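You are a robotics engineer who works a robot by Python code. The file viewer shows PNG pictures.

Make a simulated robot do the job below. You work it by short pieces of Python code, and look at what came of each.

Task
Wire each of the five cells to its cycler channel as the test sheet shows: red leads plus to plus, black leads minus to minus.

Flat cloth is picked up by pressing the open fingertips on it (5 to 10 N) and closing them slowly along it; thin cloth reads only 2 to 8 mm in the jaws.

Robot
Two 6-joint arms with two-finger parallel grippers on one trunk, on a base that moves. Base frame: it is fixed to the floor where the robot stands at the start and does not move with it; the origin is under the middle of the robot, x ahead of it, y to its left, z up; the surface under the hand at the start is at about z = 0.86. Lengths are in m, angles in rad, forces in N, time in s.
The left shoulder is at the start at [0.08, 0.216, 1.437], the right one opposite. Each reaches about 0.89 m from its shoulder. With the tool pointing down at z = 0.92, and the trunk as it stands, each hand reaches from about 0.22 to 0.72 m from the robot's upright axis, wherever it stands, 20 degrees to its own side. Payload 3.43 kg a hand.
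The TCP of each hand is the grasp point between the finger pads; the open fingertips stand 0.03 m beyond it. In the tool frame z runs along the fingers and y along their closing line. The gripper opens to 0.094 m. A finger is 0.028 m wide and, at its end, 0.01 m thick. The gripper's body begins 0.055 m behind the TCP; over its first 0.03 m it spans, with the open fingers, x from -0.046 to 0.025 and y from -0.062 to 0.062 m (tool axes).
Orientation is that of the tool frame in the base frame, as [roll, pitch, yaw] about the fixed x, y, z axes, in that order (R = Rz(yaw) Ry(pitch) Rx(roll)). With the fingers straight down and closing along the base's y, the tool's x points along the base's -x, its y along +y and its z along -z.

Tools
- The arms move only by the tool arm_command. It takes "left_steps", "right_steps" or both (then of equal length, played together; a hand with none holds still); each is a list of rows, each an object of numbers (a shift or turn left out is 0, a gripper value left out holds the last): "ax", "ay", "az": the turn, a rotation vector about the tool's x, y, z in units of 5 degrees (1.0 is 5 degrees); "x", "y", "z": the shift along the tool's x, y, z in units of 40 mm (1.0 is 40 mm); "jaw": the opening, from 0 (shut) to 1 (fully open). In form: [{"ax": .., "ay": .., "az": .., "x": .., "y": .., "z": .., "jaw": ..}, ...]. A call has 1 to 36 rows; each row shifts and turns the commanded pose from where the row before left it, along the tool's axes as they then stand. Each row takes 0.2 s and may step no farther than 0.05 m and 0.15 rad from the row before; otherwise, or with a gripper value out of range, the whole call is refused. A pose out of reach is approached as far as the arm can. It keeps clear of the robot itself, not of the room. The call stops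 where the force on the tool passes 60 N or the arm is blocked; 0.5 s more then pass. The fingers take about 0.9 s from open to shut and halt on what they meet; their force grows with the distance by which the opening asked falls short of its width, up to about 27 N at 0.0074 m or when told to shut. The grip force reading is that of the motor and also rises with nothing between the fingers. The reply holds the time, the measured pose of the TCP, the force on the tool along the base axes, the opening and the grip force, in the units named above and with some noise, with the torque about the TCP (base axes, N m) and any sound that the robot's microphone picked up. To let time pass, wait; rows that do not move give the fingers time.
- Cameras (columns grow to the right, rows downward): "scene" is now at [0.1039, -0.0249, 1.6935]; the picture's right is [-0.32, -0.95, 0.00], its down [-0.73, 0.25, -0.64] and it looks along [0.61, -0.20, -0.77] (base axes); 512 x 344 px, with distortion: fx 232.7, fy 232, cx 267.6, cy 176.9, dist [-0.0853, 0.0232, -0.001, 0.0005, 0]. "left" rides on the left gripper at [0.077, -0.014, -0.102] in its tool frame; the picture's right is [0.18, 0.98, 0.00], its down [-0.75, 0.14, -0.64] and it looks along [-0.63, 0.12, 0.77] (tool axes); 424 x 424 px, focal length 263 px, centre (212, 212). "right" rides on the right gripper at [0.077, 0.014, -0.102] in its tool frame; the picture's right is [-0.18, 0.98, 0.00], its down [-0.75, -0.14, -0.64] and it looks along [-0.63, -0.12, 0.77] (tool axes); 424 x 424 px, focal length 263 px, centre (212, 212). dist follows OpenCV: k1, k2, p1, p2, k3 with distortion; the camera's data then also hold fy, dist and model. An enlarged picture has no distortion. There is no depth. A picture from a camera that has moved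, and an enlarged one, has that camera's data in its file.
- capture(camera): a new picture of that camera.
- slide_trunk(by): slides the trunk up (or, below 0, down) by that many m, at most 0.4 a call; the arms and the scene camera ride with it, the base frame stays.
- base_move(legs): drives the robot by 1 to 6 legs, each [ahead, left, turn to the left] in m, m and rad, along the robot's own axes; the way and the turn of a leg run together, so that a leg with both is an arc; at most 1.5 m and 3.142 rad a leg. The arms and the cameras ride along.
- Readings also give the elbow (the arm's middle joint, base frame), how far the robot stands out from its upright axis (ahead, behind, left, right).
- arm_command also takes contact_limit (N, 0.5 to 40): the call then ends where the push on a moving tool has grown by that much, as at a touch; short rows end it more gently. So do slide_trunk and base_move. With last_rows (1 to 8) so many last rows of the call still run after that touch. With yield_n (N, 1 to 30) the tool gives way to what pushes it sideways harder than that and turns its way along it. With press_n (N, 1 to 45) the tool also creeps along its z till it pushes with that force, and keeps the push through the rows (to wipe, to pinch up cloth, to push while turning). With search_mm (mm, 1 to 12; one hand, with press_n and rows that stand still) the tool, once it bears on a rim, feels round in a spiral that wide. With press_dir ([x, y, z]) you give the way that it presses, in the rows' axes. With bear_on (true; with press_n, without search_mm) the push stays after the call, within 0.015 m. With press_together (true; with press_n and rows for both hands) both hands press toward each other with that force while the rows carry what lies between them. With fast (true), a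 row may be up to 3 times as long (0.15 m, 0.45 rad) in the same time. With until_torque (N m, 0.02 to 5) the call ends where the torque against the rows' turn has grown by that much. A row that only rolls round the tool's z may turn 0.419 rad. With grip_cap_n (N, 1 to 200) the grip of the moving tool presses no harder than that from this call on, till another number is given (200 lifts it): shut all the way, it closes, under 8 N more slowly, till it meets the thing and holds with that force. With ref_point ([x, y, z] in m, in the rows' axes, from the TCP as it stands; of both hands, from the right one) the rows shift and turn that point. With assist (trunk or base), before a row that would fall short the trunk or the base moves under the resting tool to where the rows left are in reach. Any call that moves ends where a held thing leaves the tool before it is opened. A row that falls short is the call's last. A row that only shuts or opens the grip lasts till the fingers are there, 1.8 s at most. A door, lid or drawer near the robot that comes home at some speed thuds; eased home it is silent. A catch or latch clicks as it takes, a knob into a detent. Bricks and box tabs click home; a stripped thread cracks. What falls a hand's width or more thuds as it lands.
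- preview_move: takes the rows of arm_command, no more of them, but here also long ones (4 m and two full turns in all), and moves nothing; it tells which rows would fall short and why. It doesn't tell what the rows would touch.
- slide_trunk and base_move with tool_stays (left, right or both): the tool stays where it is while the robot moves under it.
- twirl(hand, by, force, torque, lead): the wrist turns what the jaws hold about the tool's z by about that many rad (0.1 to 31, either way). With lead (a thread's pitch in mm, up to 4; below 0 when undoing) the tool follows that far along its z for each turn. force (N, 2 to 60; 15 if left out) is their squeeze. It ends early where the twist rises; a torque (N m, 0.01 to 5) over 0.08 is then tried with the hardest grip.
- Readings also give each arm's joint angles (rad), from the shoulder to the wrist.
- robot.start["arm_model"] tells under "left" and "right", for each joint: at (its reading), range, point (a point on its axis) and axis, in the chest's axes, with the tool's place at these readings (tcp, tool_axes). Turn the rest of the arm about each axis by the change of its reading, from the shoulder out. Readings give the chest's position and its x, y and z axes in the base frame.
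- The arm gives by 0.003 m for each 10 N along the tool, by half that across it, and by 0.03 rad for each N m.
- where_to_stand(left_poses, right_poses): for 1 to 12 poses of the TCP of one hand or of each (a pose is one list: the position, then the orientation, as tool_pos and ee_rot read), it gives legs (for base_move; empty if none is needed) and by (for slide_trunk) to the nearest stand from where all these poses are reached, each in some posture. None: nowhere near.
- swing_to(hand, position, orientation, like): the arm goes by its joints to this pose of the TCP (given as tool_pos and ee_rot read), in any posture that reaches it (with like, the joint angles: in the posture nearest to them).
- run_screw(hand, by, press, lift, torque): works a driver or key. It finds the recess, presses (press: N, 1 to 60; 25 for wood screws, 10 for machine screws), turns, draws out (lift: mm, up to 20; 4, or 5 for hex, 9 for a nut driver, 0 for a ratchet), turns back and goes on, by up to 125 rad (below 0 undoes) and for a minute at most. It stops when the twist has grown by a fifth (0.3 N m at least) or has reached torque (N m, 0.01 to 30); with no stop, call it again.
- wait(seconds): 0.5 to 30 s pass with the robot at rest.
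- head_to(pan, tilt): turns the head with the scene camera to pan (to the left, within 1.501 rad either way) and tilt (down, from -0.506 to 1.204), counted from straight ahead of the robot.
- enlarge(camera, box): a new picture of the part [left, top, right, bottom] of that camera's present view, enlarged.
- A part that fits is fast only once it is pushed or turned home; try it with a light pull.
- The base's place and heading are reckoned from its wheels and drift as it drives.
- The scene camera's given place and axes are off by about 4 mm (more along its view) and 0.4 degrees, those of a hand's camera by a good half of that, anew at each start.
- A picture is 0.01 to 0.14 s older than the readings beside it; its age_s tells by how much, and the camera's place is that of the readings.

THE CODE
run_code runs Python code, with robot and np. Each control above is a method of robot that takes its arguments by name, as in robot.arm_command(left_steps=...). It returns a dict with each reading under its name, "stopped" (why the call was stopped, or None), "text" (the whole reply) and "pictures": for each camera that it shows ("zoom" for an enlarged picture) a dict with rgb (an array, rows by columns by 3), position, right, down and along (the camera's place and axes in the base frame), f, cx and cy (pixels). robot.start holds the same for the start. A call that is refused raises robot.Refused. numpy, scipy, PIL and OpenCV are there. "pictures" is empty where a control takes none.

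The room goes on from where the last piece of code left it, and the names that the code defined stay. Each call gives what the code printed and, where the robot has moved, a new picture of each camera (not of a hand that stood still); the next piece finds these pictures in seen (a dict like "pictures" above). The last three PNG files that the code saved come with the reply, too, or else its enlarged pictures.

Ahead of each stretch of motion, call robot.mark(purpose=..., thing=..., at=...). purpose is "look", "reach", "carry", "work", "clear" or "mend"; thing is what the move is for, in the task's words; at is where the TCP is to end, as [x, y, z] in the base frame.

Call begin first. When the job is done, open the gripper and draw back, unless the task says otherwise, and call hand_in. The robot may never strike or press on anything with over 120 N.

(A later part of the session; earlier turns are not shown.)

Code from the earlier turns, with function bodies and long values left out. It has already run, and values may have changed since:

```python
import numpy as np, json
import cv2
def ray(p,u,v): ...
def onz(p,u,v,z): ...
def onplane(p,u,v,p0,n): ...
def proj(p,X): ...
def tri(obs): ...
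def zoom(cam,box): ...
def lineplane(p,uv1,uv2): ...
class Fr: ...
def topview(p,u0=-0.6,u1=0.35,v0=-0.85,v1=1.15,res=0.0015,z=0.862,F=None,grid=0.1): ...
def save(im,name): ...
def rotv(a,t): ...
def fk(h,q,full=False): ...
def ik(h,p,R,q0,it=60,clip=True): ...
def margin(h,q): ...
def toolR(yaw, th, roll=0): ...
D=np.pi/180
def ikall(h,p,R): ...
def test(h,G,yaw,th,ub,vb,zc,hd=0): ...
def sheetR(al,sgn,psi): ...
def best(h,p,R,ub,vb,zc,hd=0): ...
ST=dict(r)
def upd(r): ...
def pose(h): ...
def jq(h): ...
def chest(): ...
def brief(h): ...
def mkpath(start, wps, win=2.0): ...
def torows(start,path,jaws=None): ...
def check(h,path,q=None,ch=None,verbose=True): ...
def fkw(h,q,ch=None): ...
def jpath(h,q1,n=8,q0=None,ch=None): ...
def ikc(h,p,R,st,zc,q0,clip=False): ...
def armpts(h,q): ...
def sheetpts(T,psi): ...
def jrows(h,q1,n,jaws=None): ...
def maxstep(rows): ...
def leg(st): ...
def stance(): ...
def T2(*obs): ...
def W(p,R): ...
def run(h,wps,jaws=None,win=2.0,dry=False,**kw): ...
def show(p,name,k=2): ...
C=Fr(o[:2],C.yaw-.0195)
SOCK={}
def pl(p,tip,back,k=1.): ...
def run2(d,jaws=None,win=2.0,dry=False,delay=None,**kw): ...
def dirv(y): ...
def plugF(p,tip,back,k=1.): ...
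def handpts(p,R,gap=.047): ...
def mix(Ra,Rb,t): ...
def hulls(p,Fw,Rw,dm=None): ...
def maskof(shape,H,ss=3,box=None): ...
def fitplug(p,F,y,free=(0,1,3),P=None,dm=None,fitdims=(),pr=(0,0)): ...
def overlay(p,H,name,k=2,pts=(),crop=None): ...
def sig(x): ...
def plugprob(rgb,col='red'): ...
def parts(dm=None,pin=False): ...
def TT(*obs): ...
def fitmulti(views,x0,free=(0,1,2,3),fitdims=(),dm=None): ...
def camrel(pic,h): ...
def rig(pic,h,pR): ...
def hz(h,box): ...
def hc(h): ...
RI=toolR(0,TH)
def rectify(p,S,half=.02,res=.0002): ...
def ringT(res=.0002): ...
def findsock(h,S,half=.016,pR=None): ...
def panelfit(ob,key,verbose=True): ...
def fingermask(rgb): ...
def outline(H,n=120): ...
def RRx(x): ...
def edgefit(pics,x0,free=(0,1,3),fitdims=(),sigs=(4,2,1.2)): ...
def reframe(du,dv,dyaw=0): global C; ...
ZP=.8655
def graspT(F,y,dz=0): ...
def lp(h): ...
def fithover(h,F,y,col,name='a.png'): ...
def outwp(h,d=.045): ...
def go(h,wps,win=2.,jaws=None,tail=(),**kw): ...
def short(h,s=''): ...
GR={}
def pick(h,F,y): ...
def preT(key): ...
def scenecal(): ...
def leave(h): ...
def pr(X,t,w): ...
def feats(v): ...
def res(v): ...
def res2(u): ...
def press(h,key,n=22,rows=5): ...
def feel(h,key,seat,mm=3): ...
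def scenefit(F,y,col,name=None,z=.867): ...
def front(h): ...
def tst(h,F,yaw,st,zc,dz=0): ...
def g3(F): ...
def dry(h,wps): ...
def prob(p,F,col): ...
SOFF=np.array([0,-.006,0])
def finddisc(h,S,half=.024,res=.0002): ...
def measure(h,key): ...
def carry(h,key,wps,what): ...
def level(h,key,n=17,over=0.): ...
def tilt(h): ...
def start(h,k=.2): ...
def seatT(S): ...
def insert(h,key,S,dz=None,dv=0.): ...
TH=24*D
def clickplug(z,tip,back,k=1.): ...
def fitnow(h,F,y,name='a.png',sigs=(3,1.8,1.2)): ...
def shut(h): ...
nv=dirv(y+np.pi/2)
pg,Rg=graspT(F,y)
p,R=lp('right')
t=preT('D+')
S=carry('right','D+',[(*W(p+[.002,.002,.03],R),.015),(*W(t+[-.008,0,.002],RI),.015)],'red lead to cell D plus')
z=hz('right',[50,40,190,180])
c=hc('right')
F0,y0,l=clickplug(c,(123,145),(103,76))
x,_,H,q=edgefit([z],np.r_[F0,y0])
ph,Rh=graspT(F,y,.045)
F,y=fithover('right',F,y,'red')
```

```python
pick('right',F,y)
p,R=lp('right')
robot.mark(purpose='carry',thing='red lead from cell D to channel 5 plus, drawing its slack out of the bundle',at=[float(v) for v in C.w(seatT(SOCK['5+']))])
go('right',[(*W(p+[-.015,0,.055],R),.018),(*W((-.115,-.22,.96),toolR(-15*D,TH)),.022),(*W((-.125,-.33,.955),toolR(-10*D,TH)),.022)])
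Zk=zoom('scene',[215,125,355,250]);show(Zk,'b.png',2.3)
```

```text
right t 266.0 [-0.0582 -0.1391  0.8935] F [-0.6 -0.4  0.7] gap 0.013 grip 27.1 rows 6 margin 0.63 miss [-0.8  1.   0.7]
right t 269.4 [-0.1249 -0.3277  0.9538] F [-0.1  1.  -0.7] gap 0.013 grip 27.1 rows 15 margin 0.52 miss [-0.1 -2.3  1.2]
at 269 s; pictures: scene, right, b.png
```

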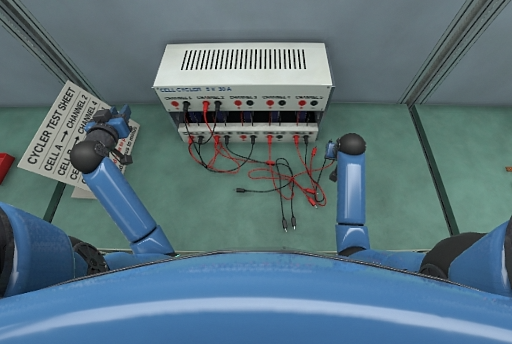

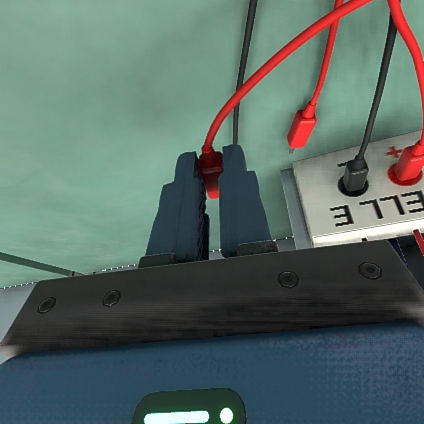

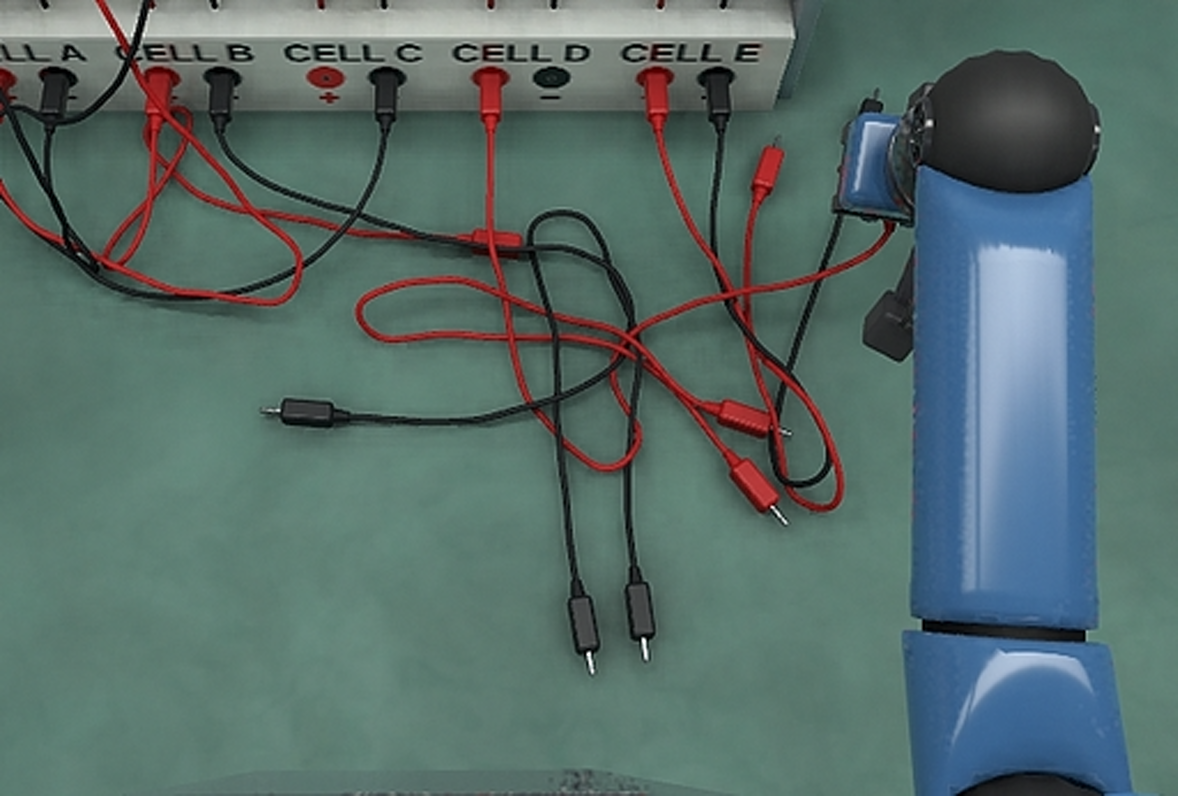

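```python
z=zoom('scene',[262,150,326,205]);z['rgb']=(255*(z['rgb']/255.)**.7).astype(np.uint8);show(z,'a.png',2.5)
def sp(z,tip,back,k,col=None):
    a=C.l(onz(z,tip[0]/k,tip[1]/k,.867));b=C.l(onz(z,back[0]/k,back[1]/k,.867));y=np.arctan2(*(a-b)[[1,0]]);F=a-dirv(y)*.014+SOFF+[-.003,0,0];F[2]=ZP;return F,y
PL={'b1':sp(Zk,(261,411),(350,416),2.3),'b2a':sp(Zk,(592,673),(578,578),2.3),'b2b':sp(Zk,(646,660),(637,565),2.3),'r2a':sp(Zk,(787,524),(728,450),2.3),'r2b':sp(Zk,(791,434),(703,406),2.3)}
for k,(F_,y_) in PL.items(): print(k,F_,round(y_/D),[(h,zc,tst(h,F_,y_/D,stance(),zc)) for h in('left','right') for zc in(1.45,1.5)])
print(tst('left',seatT(SOCK['D-']),0,stance(),1.5))
```

```text
b1 [-0.2251  0.0382  0.8655] 87 [('left', 1.45, (0.17, 2.0)), ('left', 1.5, (0.32, 2.1)), ('right', 1.45, (0.6, -1.0)), ('right', 1.5, (0.76, -1.0))]
b2a [-0.3702 -0.1435  0.8655] -174 [('left', 1.45, (0.1, -2.3)), ('left', 1.5, (0.26, -2.3)), ('right', 1.45, None), ('right', 1.5, (0.11, -2.8))]
b2b [-0.3628 -0.1753  0.8655] -177 [('left', 1.45, (0.13, -2.3)), ('left', 1.5, (0.3, -2.3)), ('right', 1.45, None), ('right', 1.5, (0.1, -2.8))]
r2a [-0.2848 -0.2555  0.8655] -146 [('left', 1.45, (0.4, -1.9)), ('left', 1.5, (0.59, -1.9)), ('right', 1.45, None), ('right', 1.5, (0.13, 2.8))]
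r2b [-0.2347 -0.2579  0.8655] -109 [('left', 1.45, (0.57, -1.3)), ('left', 1.5, (0.74, -1.4)), ('right', 1.45, (0.11, 2.2)), ('right', 1.5, (0.26, 2.3))]
(0.75, 0.6)
at 269 s; pictures: a.png
```

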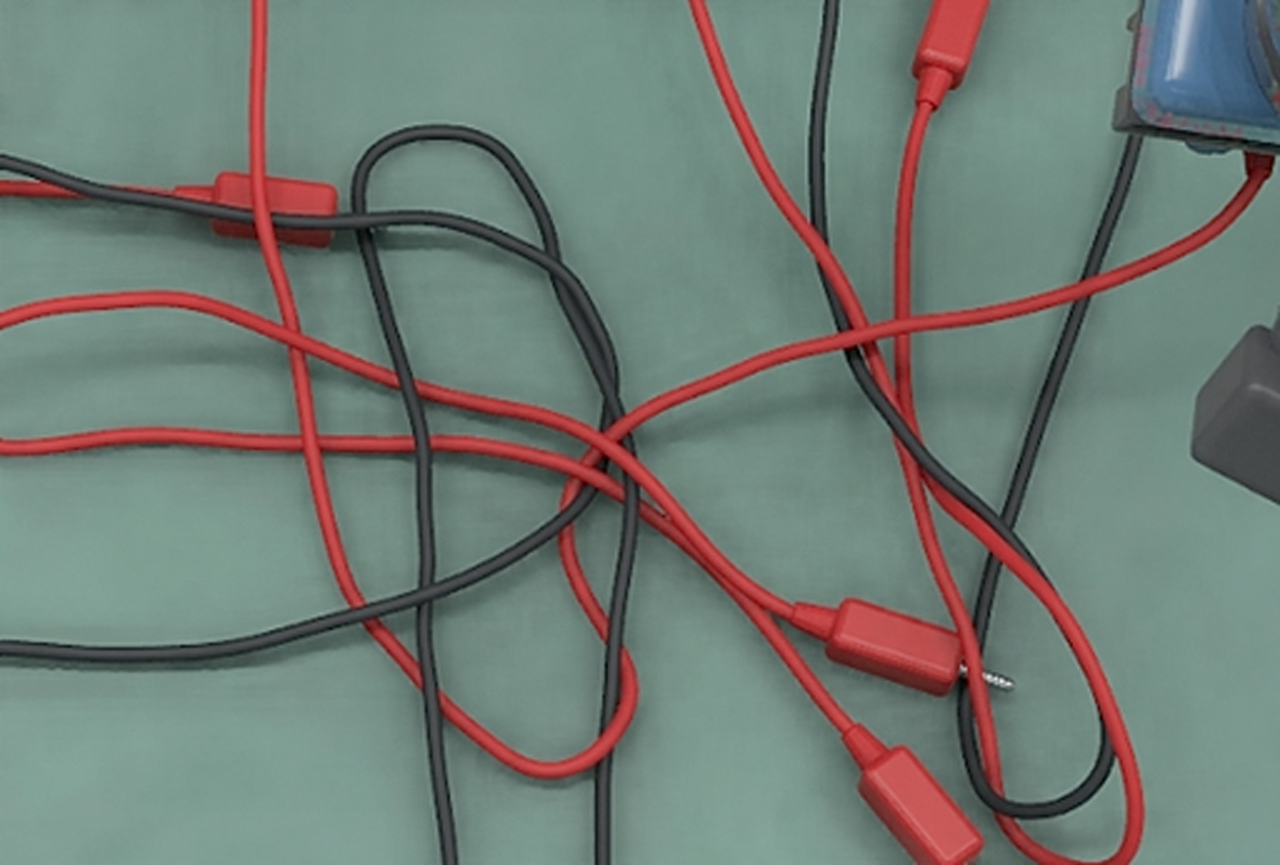

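```python
F,y=PL['b2b']
robot.mark(purpose='reach',thing='black lead for cell D minus',at=[float(v) for v in C.w(graspT(F,y)[0])])
upd(robot.slide_trunk(by=1.498-ST['chest position'][2],tool_stays='right'));MISS={'left':np.zeros(3),'right':np.zeros(3)};short('left');short('right')
ph,Rh=graspT(F,y,.04);Rh=toolR(y,TH-2*D)
wps=[(*W((-.22,.22,1.13),toolR(-50*D,40*D)),.04),(*W((-.30,.0,1.02),toolR(-110*D,TH)),.04),(*W(ph+[0,.01,.012],toolR(y+8*D,TH-2*D)),.03),(*W(ph,Rh),.015)]
qs,es=dry('left',wps)
go('left',wps)
F,y=fithover('left',F,y,'black')
```

```text
left t 270.8 [-0.1187  0.3492  1.2315] F [ 0.2  0.3 -0.5] gap 0.0279 grip 0.0 
right t 270.8 [-0.1255 -0.3275  0.9537] F [-0.2  0.8 -0.6] gap 0.013 grip 26.9 
left rows 29 max err 0.0000 min margins [1.1  1.03 0.34 2.09 0.02 0.71] max dq 0.11 end q [-0.77  0.27  1.31  0.28 -1.84 -2.29]
left t 277.0 [-0.3259 -0.1743  0.9338] F [ 0.1  0.5 -0.9] gap 0.0279 grip 0.1 rows 29 margin 0.02 miss [-1.5  0.6  0.4]
plug [-0.3678 -0.1735  0.8655] yaw -175.6 moved [-0.0049  0.0018] 1.9 fill 0.80 edge 0.57
at 277 s; pictures: scene, left, a.png
```

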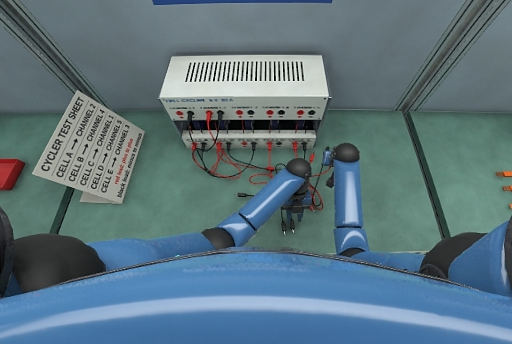

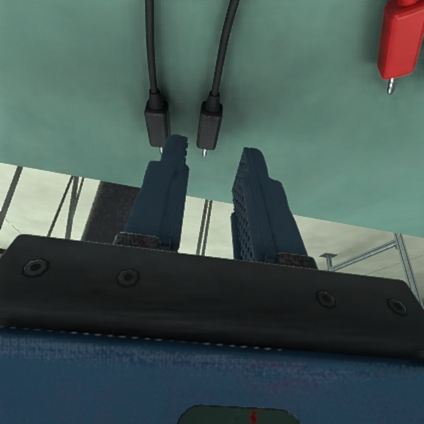

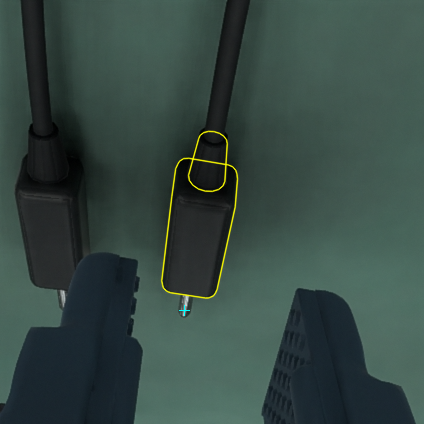

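```python
def pick(h,F,y,jaw=None,lat=0.):
    pg,Rg=graspT(F,y);pg=pg+dirv(y+np.pi/2)*lat
    go(h,[(*W(pg+[0,0,.02],Rg),.016 if jaw is None else .01),(*W(pg,Rg),.012)],win=1.5,tail=[dict(jaw=0)],jaws=None if jaw is None else {0:jaw})
    GR[h]=dict(z=lp(h)[0][2])
    assert .0115<ST[h+'_finger_gap']<.0145,'odd grip'
pick('left',F,y,jaw=.235)
p,R=lp('left');t=preT('D-')
S=carry('left','D-',[(*W(p+[.008,0,.04],toolR(y+6*D,TH)),.018),(*W((-.27,-.17,1.0),toolR(-115*D,TH)),.03),(*W((-.17,-.145,1.01),toolR(-45*D,TH)),.03),(*W(t+[-.03,0,.03],RI),.025)],'black lead to cell D minus')
Zk=zoom('scene',[215,125,355,250]);show(Zk,'b.png',1.6)
```

```text
left t 279.0 [-0.3312 -0.1703  0.8934] F [ 0.3 -0.2  0.8] gap 0.0131 grip 26.3 rows 7 margin 0.17 miss [-1.2 -0.5  0.8]
left t 285.3 [-0.0684 -0.1284  0.9299] F [ 0.  -0.8 -0.2] gap 0.013 grip 27.1 rows 30 margin 0.19 miss [ 0.9  0.4 -1.5]
{'C+': [-0.9, -1.6, -1.0], 'C-': [-1.4, -1.3, 0.45], 'D-': [-1.8, -0.9, 0.33], 'E+': [-2.6, -0.9, 0.72], 'E-': [-3.3, -0.8, 0.47]}
panel D- ['C+', 'C-', 'D-', 'E+', 'E-'] socket [-0.0017 -0.13    0.9018] off [-0.0017 -0.002  -0.0002] yaw -0.0037 roll -0.0045 rms mm 0.07
at 285 s; pictures: scene, left, a.png, b.png
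```

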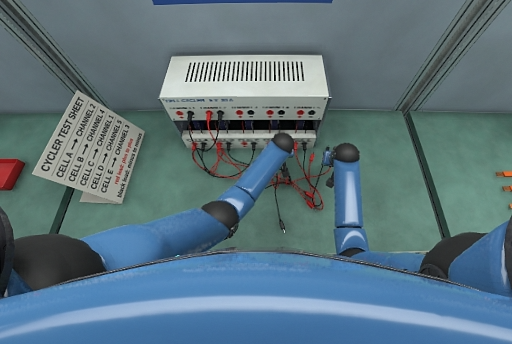

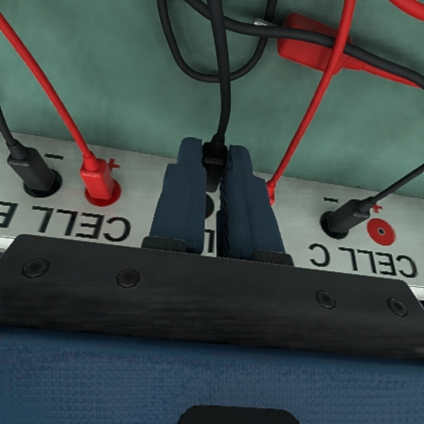

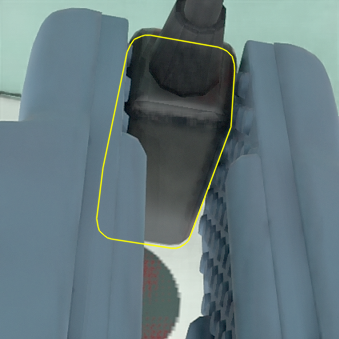

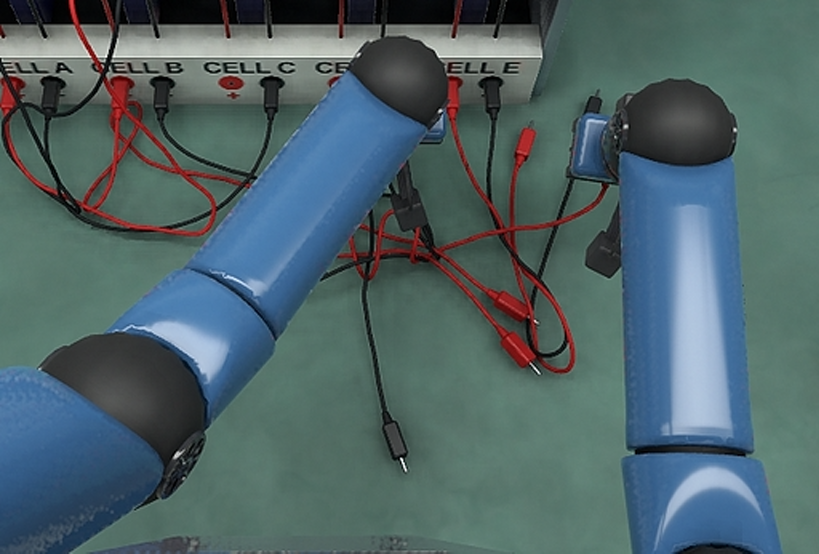

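```python
insert('left','D-',S)
```

```text
lined up, mm [-22.2   1.8  -0.8]
left t 288.3 [-0.0319 -0.1295  0.9279] F [-4.   1.9 -0.5] gap 0.013 grip 26.9 vs seat mm [ 1.2  0.5 -0.1] tilt [ 0.007  0.015 -0.   ]
   > heard: snap
   > stopped in row 7 (left hand): the force on the tool changed by as much as was asked; the commanded pose now lies on the row's line, as far along as the tool got
SNAP
at 288 s; pictures: scene, left, a.png
```

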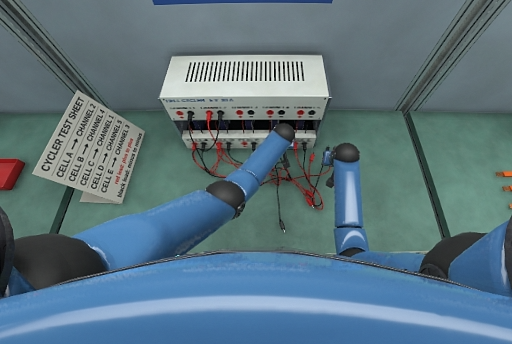

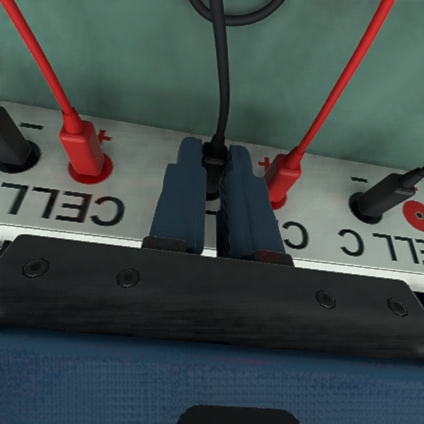

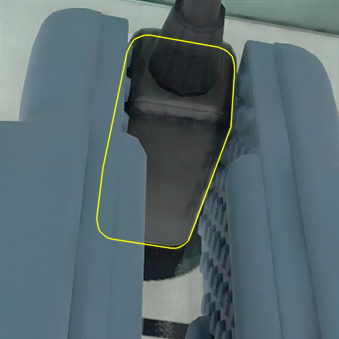

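```python
tg=(-.30,.17,1.03)
robot.mark(purpose='clear',thing='black plug in cell D minus',at=[float(v) for v in C.w(tg)])
leave('left')
go('left',[outwp('left',.045),(*W((-.15,-.08,1.04),toolR(-12*D,TH+3*D)),.035),(*W(tg,toolR(-65*D,TH+8*D)),.04)])
z=zoom('scene',[232,135,332,240]);z['rgb']=(255*(z['rgb']/255.)**.7).astype(np.uint8);show(z,'a.png',3);Zk=z
```

```text
left t 289.9 [-0.0316 -0.1295  0.9274] F [-0.   0.1  0.4] gap 0.0279 grip 0.1 
left t 293.4 [-0.3013  0.1713  1.0282] F [-1.  -0.3  0. ] gap 0.0279 grip 0.1 rows 16 margin 0.12 miss [ 1.3 -1.3  1.8]
at 293 s; pictures: scene, left, a.png
```

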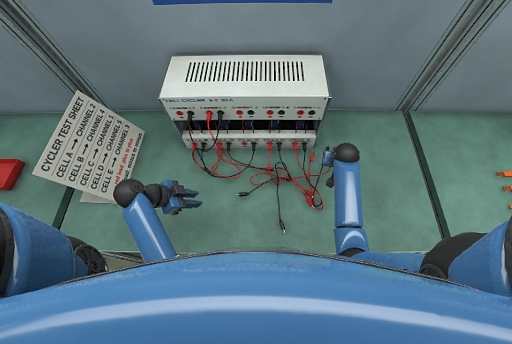

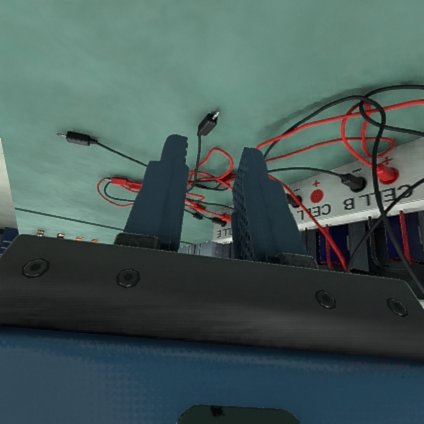

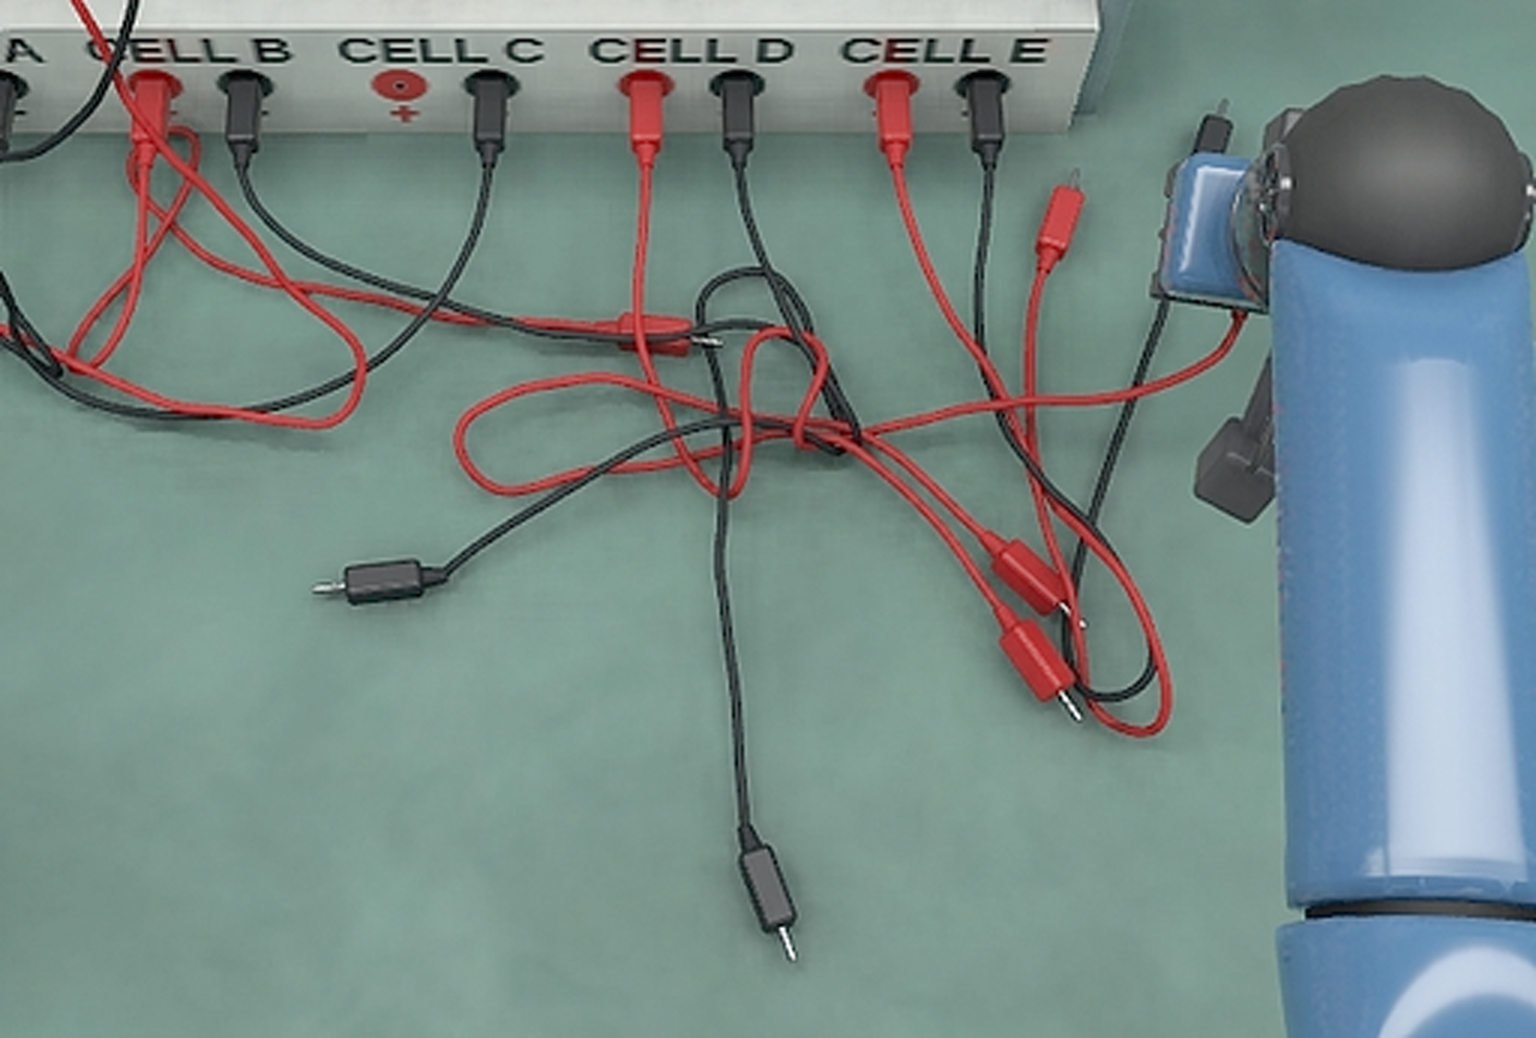

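```python
tg=np.array([-.2,-.125,.985])
robot.mark(purpose='look',thing='knot that holds the red lead for cell C',at=[float(v) for v in C.w(tg)])
go('left',[(*W((-.24,-.02,1.01),toolR(-85*D,18*D)),.035),(*W(tg,toolR(-95*D,10*D)),.025)])
c=hc('left');uv=proj(c,C.w((-.165,-.14,.875)))[0];print(uv)
x0=int(uv[0]-85);y0=max(0,int(uv[1]-90))
Kn=hz('left',[x0,y0,x0+170,y0+170]);im=(255*(Kn['rgb']/255.)**.55).astype(np.uint8);save(cv2.resize(im,None,fx=2.5,fy=2.5,interpolation=cv2.INTER_CUBIC),'a.png')
```

```text
left t 296.4 [-0.2002 -0.1259  0.9819] F [-0.9  0.5  0.6] gap 0.0279 grip 0.0 rows 13 margin 0.15 miss [0.2 0.9 3.1]
[262.543 111.863]
at 296 s; pictures: scene, left, a.png
```

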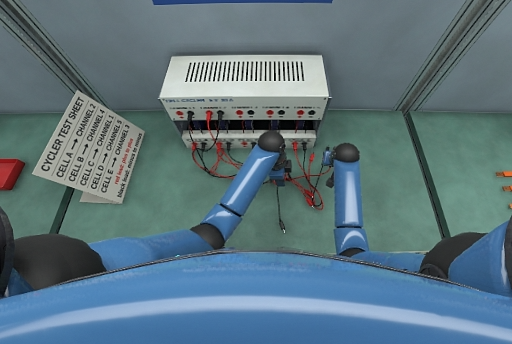

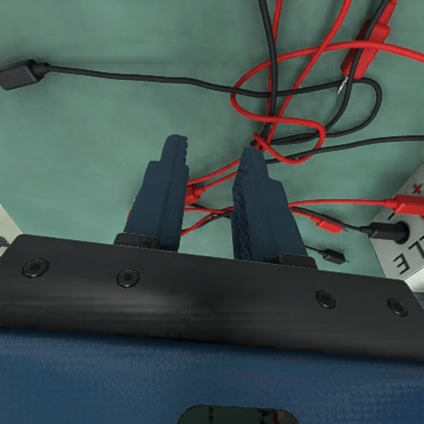

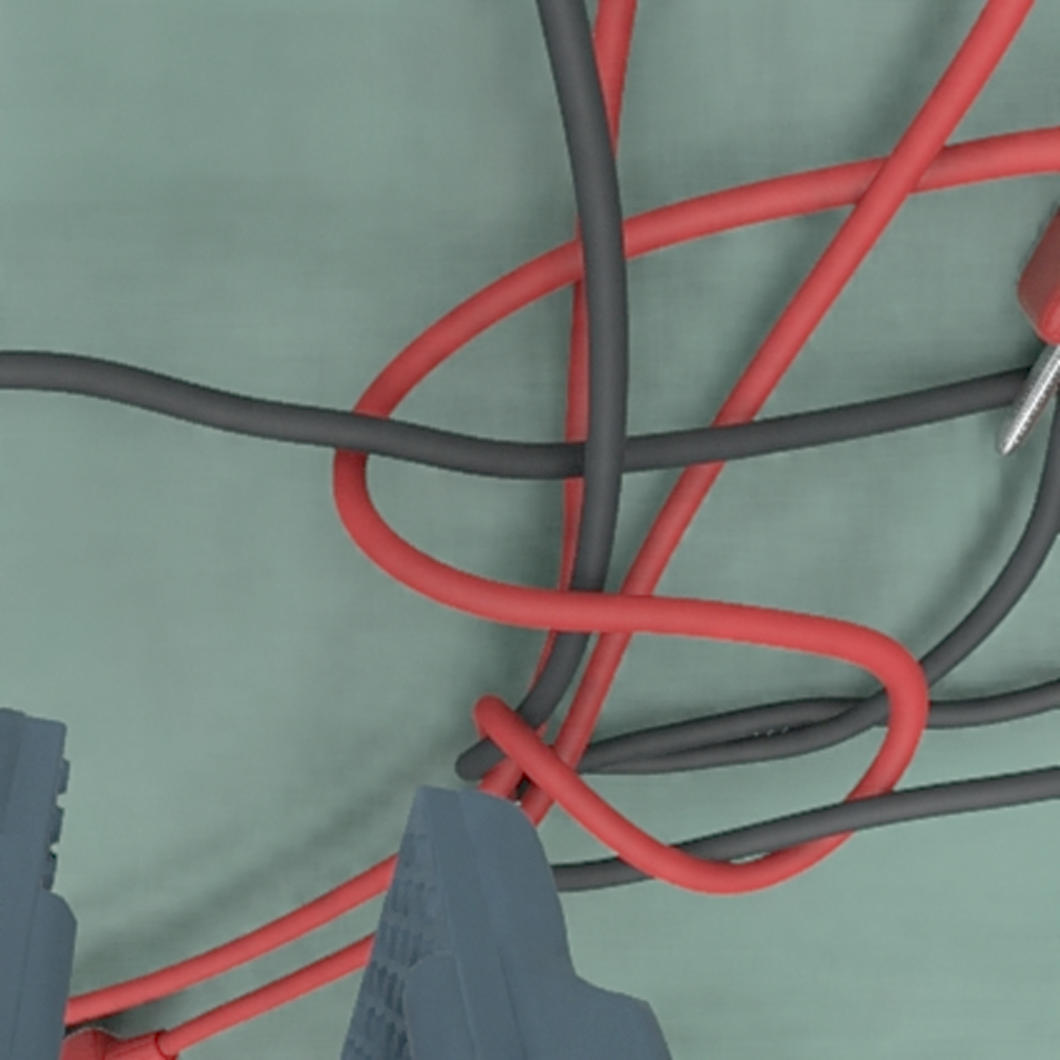

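```python
for nm,l,pts in[('r2a',((68,1010),(392,868)),[(900,482),(940,528),(985,595)]),('r2b',((178,1040),(370,947)),[(900,462),(940,492),(980,532)])]:
    o,nn=lineplane(Kn,np.array(l[0])/2.5,np.array(l[1])/2.5)
    print(nm,[C.l(onplane(Zk,u/3,v/3,o,nn))+0 for u,v in pts],[C.l(onz(Zk,u/3,v/3,.867)) for u,v in pts[-1:]])
print('knot',TT((Kn,484,705,2.5),(Zk,799,443,3)),'loop top',TT((Kn,910,690,2.5),(Zk,780,330,3)))
print('b strand',[C.l(onz(Zk,u/3,v/3,.9)) for u,v in[(900,423),(960,409)]])
```

```text
r2a [array([-0.1809, -0.1877,  0.8811]), array([-0.2016, -0.2029,  0.8812]), array([-0.2356, -0.2173,  0.8933])] [array([-0.2254, -0.2218,  0.867 ])]
r2b [array([-0.1782, -0.1863,  0.8951]), array([-0.1877, -0.2031,  0.8863]), array([-0.2055, -0.2184,  0.8862])] [array([-0.1974, -0.2216,  0.867 ])]
knot (array([-0.1714, -0.1449,  0.8987]), [array([0.2, 0.3]), array([0. , 0.1])]) loop top (array([-0.1212, -0.1386,  0.8979]), [array([7.1, 3.3]), array([-0.1,  1.8])])
b strand [array([-0.1629, -0.1865,  0.9   ]), array([-0.1565, -0.2115,  0.9   ])]
at 296 s; pictures: none, as the robot has not moved
```

```python
print(short('left')); print(short('right')); print(stance())
p=robot.capture(camera='scene')['pictures']['scene']
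show(p,'s.png',2)
l=hc('left'); show(l,'l.png',2)
r=hc('right'); show(r,'r.png',2)
```

```text
left t 296.4 [-0.2002 -0.1259  0.9819] F [-0.9  0.5  0.6] gap 0.0279 grip 0.0 
None
right t 296.4 [-0.1245 -0.3286  0.9543] F [ 0.1 -0.3 -0.5] gap 0.013 grip 27.1 
None
[-0.6542 -0.0737 -0.0018]
at 296 s; pictures: s.png, l.png, r.png
```

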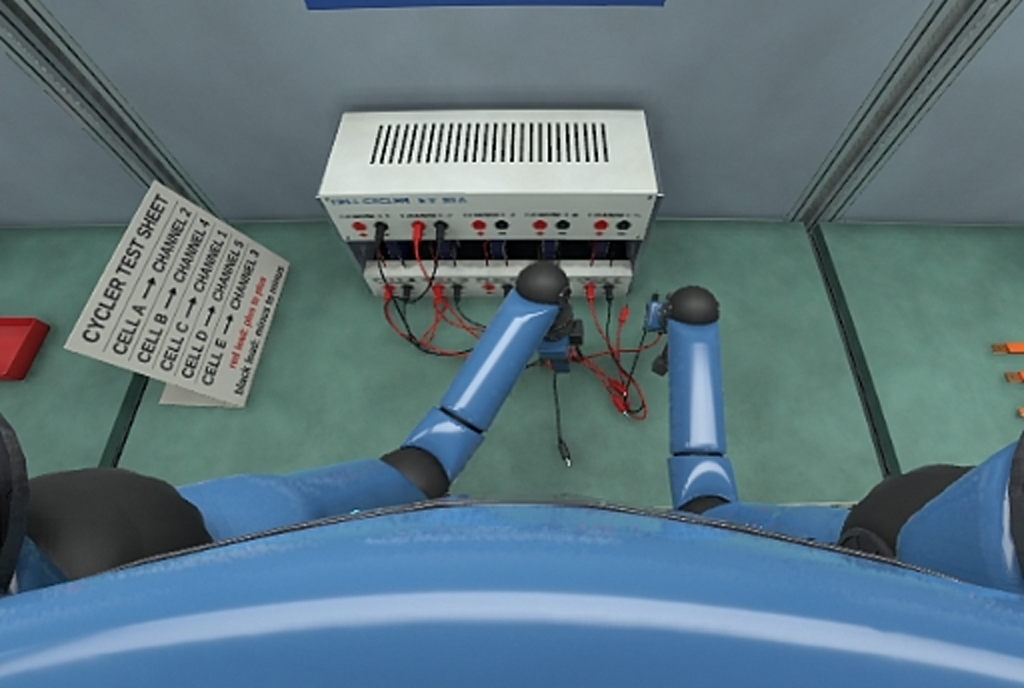

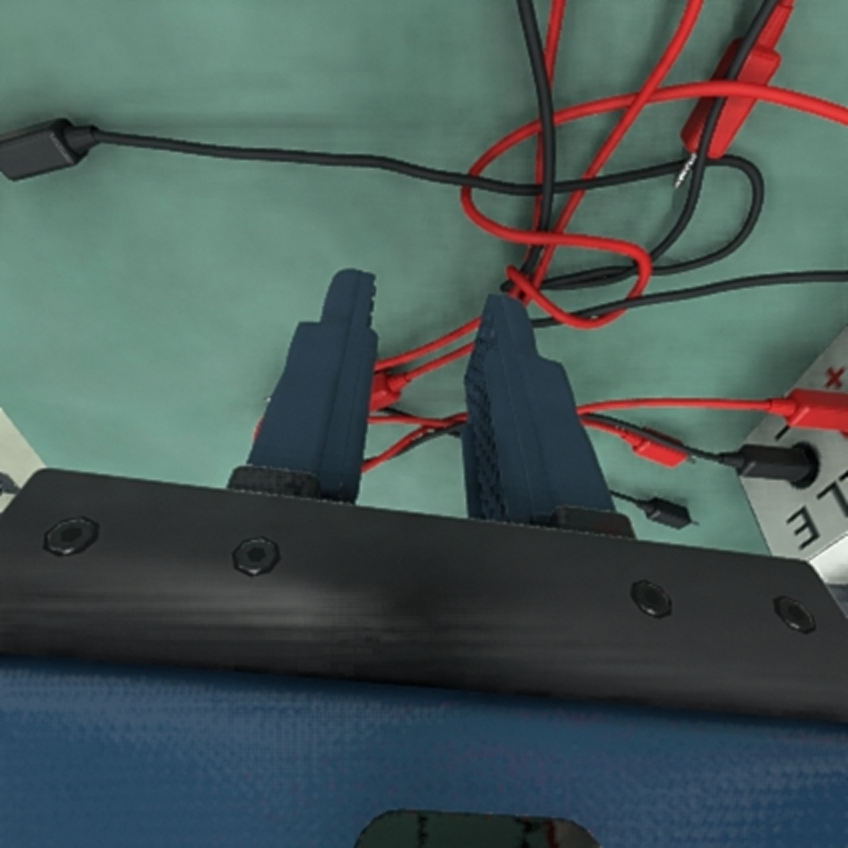

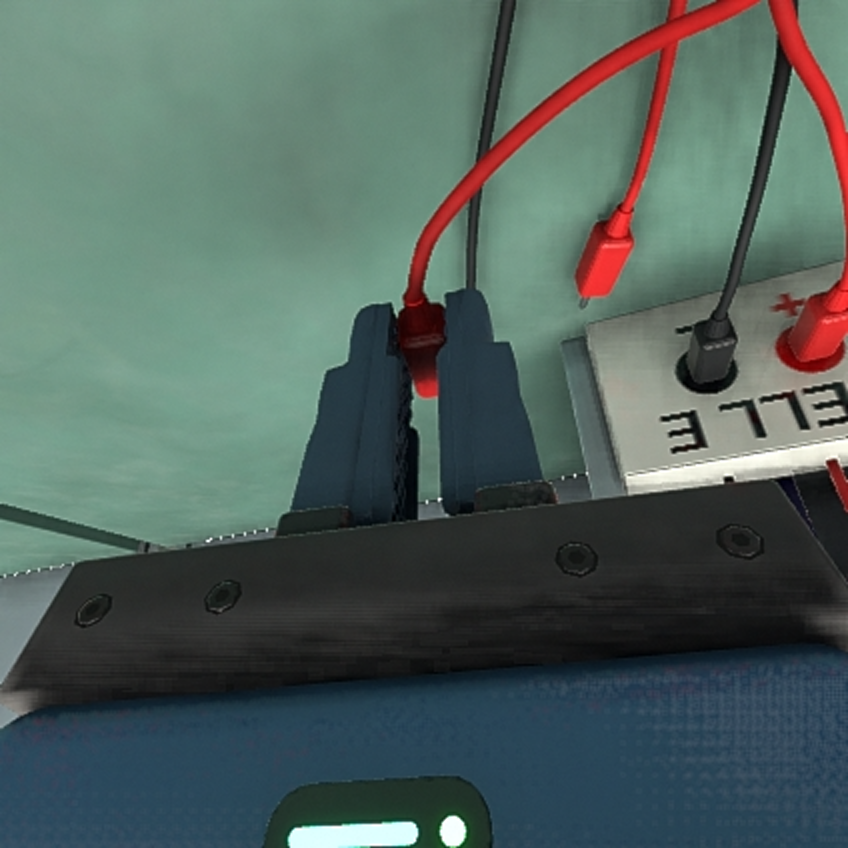

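```python
z1=hz('left',[200,20,400,220]); show(z1,'a.png',1)
z2=zoom('scene',[255,135,345,225]); show(z2,'b.png',1)
print(z1['rgb'].shape,z2['rgb'].shape)
```

```text
(424, 424, 3) (346, 512, 3)
at 296 s; pictures: a.png, b.png
```

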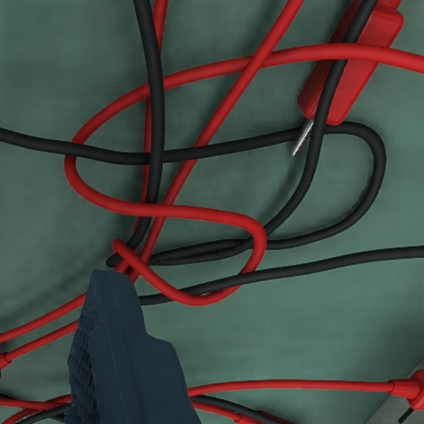

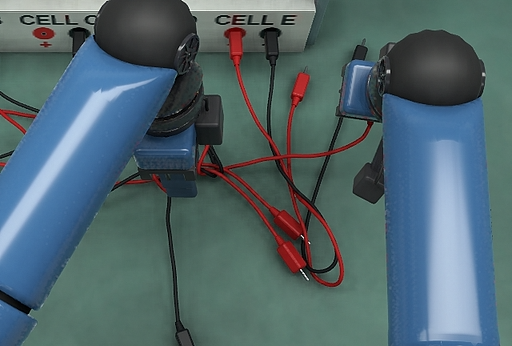

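```python
for k,v in list(globals().items()):
    if isinstance(v,dict) and 'rgb' in v and 'position' in v:
        print(k,v['rgb'].shape,C.l(v['position']).round(3),round(float(v['f'])))
z3=zoom('scene',[275,160,315,190]); show(z3,'b.png',2)
z4=hz('left',[235,105,335,205]); show(z4,'a.png',2)
```

```text
r (424, 424, 3) [-0.232 -0.295  1.016] 263
S0 (344, 512, 3) [-0.786  0.062  1.694] 233
L0 (424, 424, 3) [-0.489  0.153  1.102] 263
R0 (424, 424, 3) [-0.416 -0.245  1.101] 263
Z1 (346, 512, 3) [-0.786  0.062  1.694] 675
Z2 (346, 512, 3) [-0.786  0.062  1.694] 682
Z3 (346, 512, 3) [-0.786  0.062  1.694] 637
c (424, 424, 3) [-0.204 -0.038  1.066] 263
zr (424, 424, 3) [-0.416 -0.245  1.101] 606
zl (424, 424, 3) [-0.489  0.153  1.102] 697
z (346, 512, 3) [-0.561 -0.074  1.737] 754
S1 (344, 512, 3) [-0.802  0.085  1.676] 233
p (344, 512, 3) [-0.561 -0.074  1.737] 233
Z4 (346, 512, 3) [-0.802  0.085  1.739] 1091
Z5 (346, 512, 3) [-0.802  0.085  1.739] 1244
Z6 (346, 512, 3) [-0.802  0.085  1.739] 680
L2 (424, 424, 3) [-0.471  0.178  1.242] 263
S3 (344, 512, 3) [-0.589  0.131  1.739] 233
Z7 (346, 512, 3) [-0.589  0.131  1.739] 783
L3 (424, 424, 3) [-0.247  0.17   1.243] 263
Z8 (346, 512, 3) [-0.589  0.131  1.739] 721
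Z (346, 512, 3) [-0.59   0.13   1.739] 1131
S4 (344, 512, 3) [-0.59   0.131  1.739] 233
Za (346, 512, 3) [-0.59   0.131  1.739] 1287
Zb (346, 512, 3) [-0.59   0.131  1.739] 1256
Zc (346, 512, 3) [-0.59   0.131  1.739] 1310
l (424, 424, 3) [-0.204 -0.038  1.066] 263
Zd (346, 512, 3) [-0.59   0.131  1.739] 1303
Hh (424, 424, 3) [-0.059 -0.145  0.994] 619
H2 (424, 424, 3) [-0.055 -0.146  0.956] 929
H3 (424, 424, 3) [-0.055 -0.146  0.956] 929
Hh_ (424, 424, 3) [-0.058 -0.146  0.995] 619
H2_ (424, 424, 3) [-0.055 -0.145  0.955] 929
Hg (424, 424, 3) [-0.057 -0.153  0.956] 929
Hi (424, 424, 3) [-0.137  0.143  0.991] 1394
Hi0 (424, 424, 3) [-0.17   0.147  0.988] 263
Zs (346, 512, 3) [-0.561 -0.074  1.739] 686
Lz (424, 424, 3) [-0.25   0.387  1.087] 1115
Zl (346, 512, 3) [-0.591  0.131  1.739] 1995
S5 (344, 512, 3) [-0.562 -0.068  1.739] 233
Ze (346, 512, 3) [-0.561 -0.074  1.739] 1888
Zf (346, 512, 3) [-0.561 -0.074  1.739] 2352
Zk (346, 512, 3) [-0.561 -0.074  1.737] 754
Kn (424, 424, 3) [-0.204 -0.038  1.066] 656
z1 (424, 424, 3) [-0.204 -0.038  1.066] 558
z2 (346, 512, 3) [-0.561 -0.074  1.737] 880
at 296 s; pictures: b.png, a.png
```

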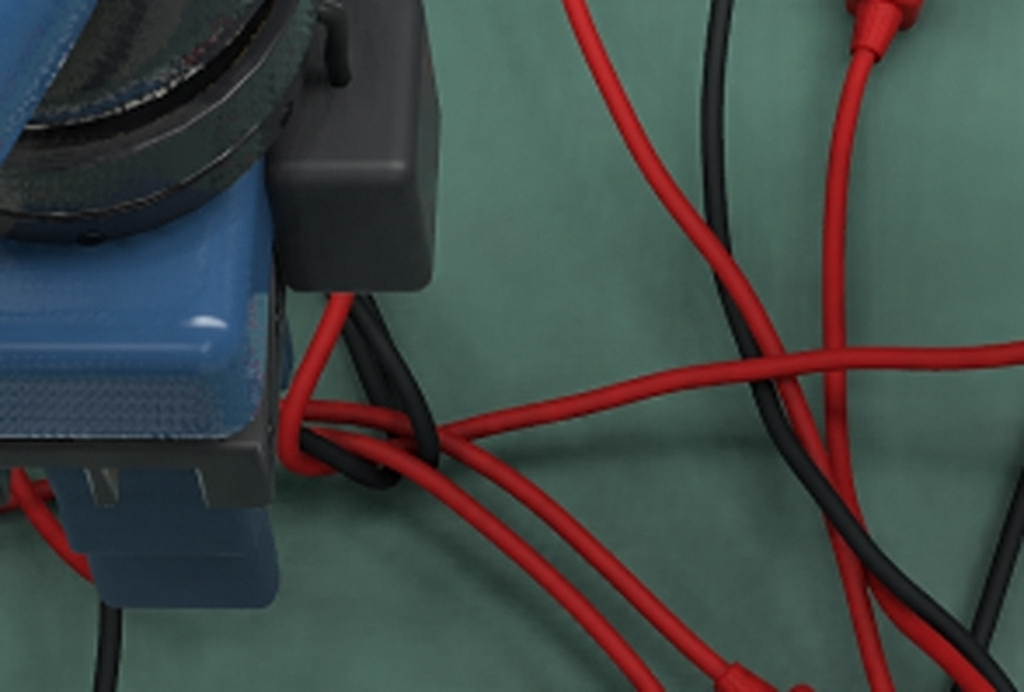

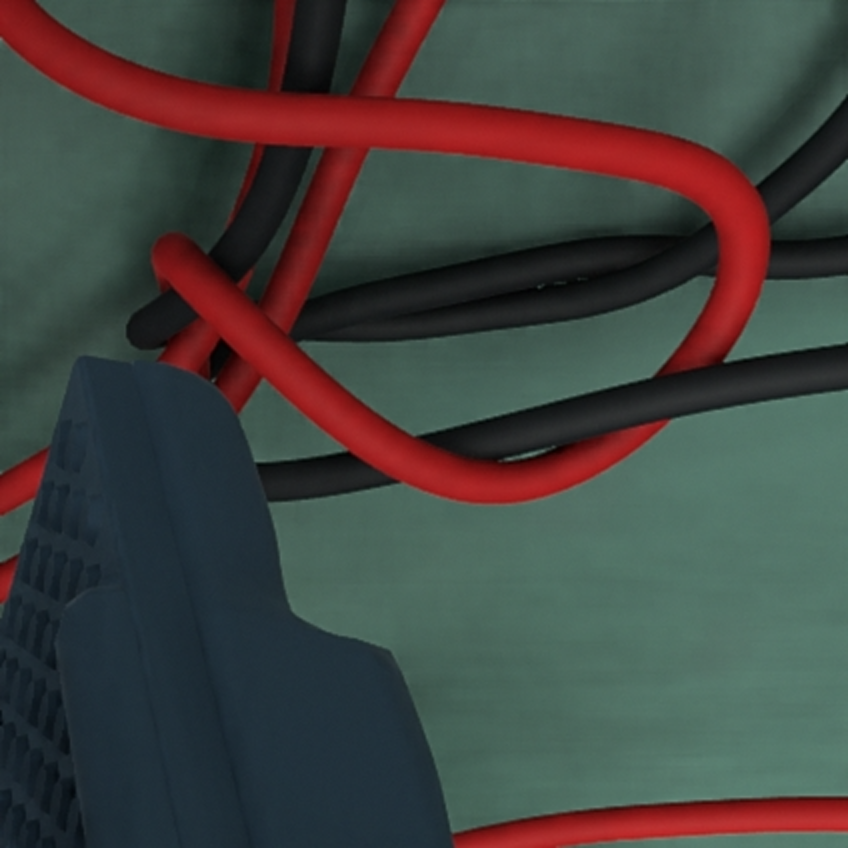

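```python
show(Zk,'a.png',2)
save(topview(Zk,u0=-.46,u1=.04,v0=-.40,v1=.32,res=.0006,z=.866,grid=.05),'b.png')
```

```text
at 296 s; pictures: a.png, b.png
```

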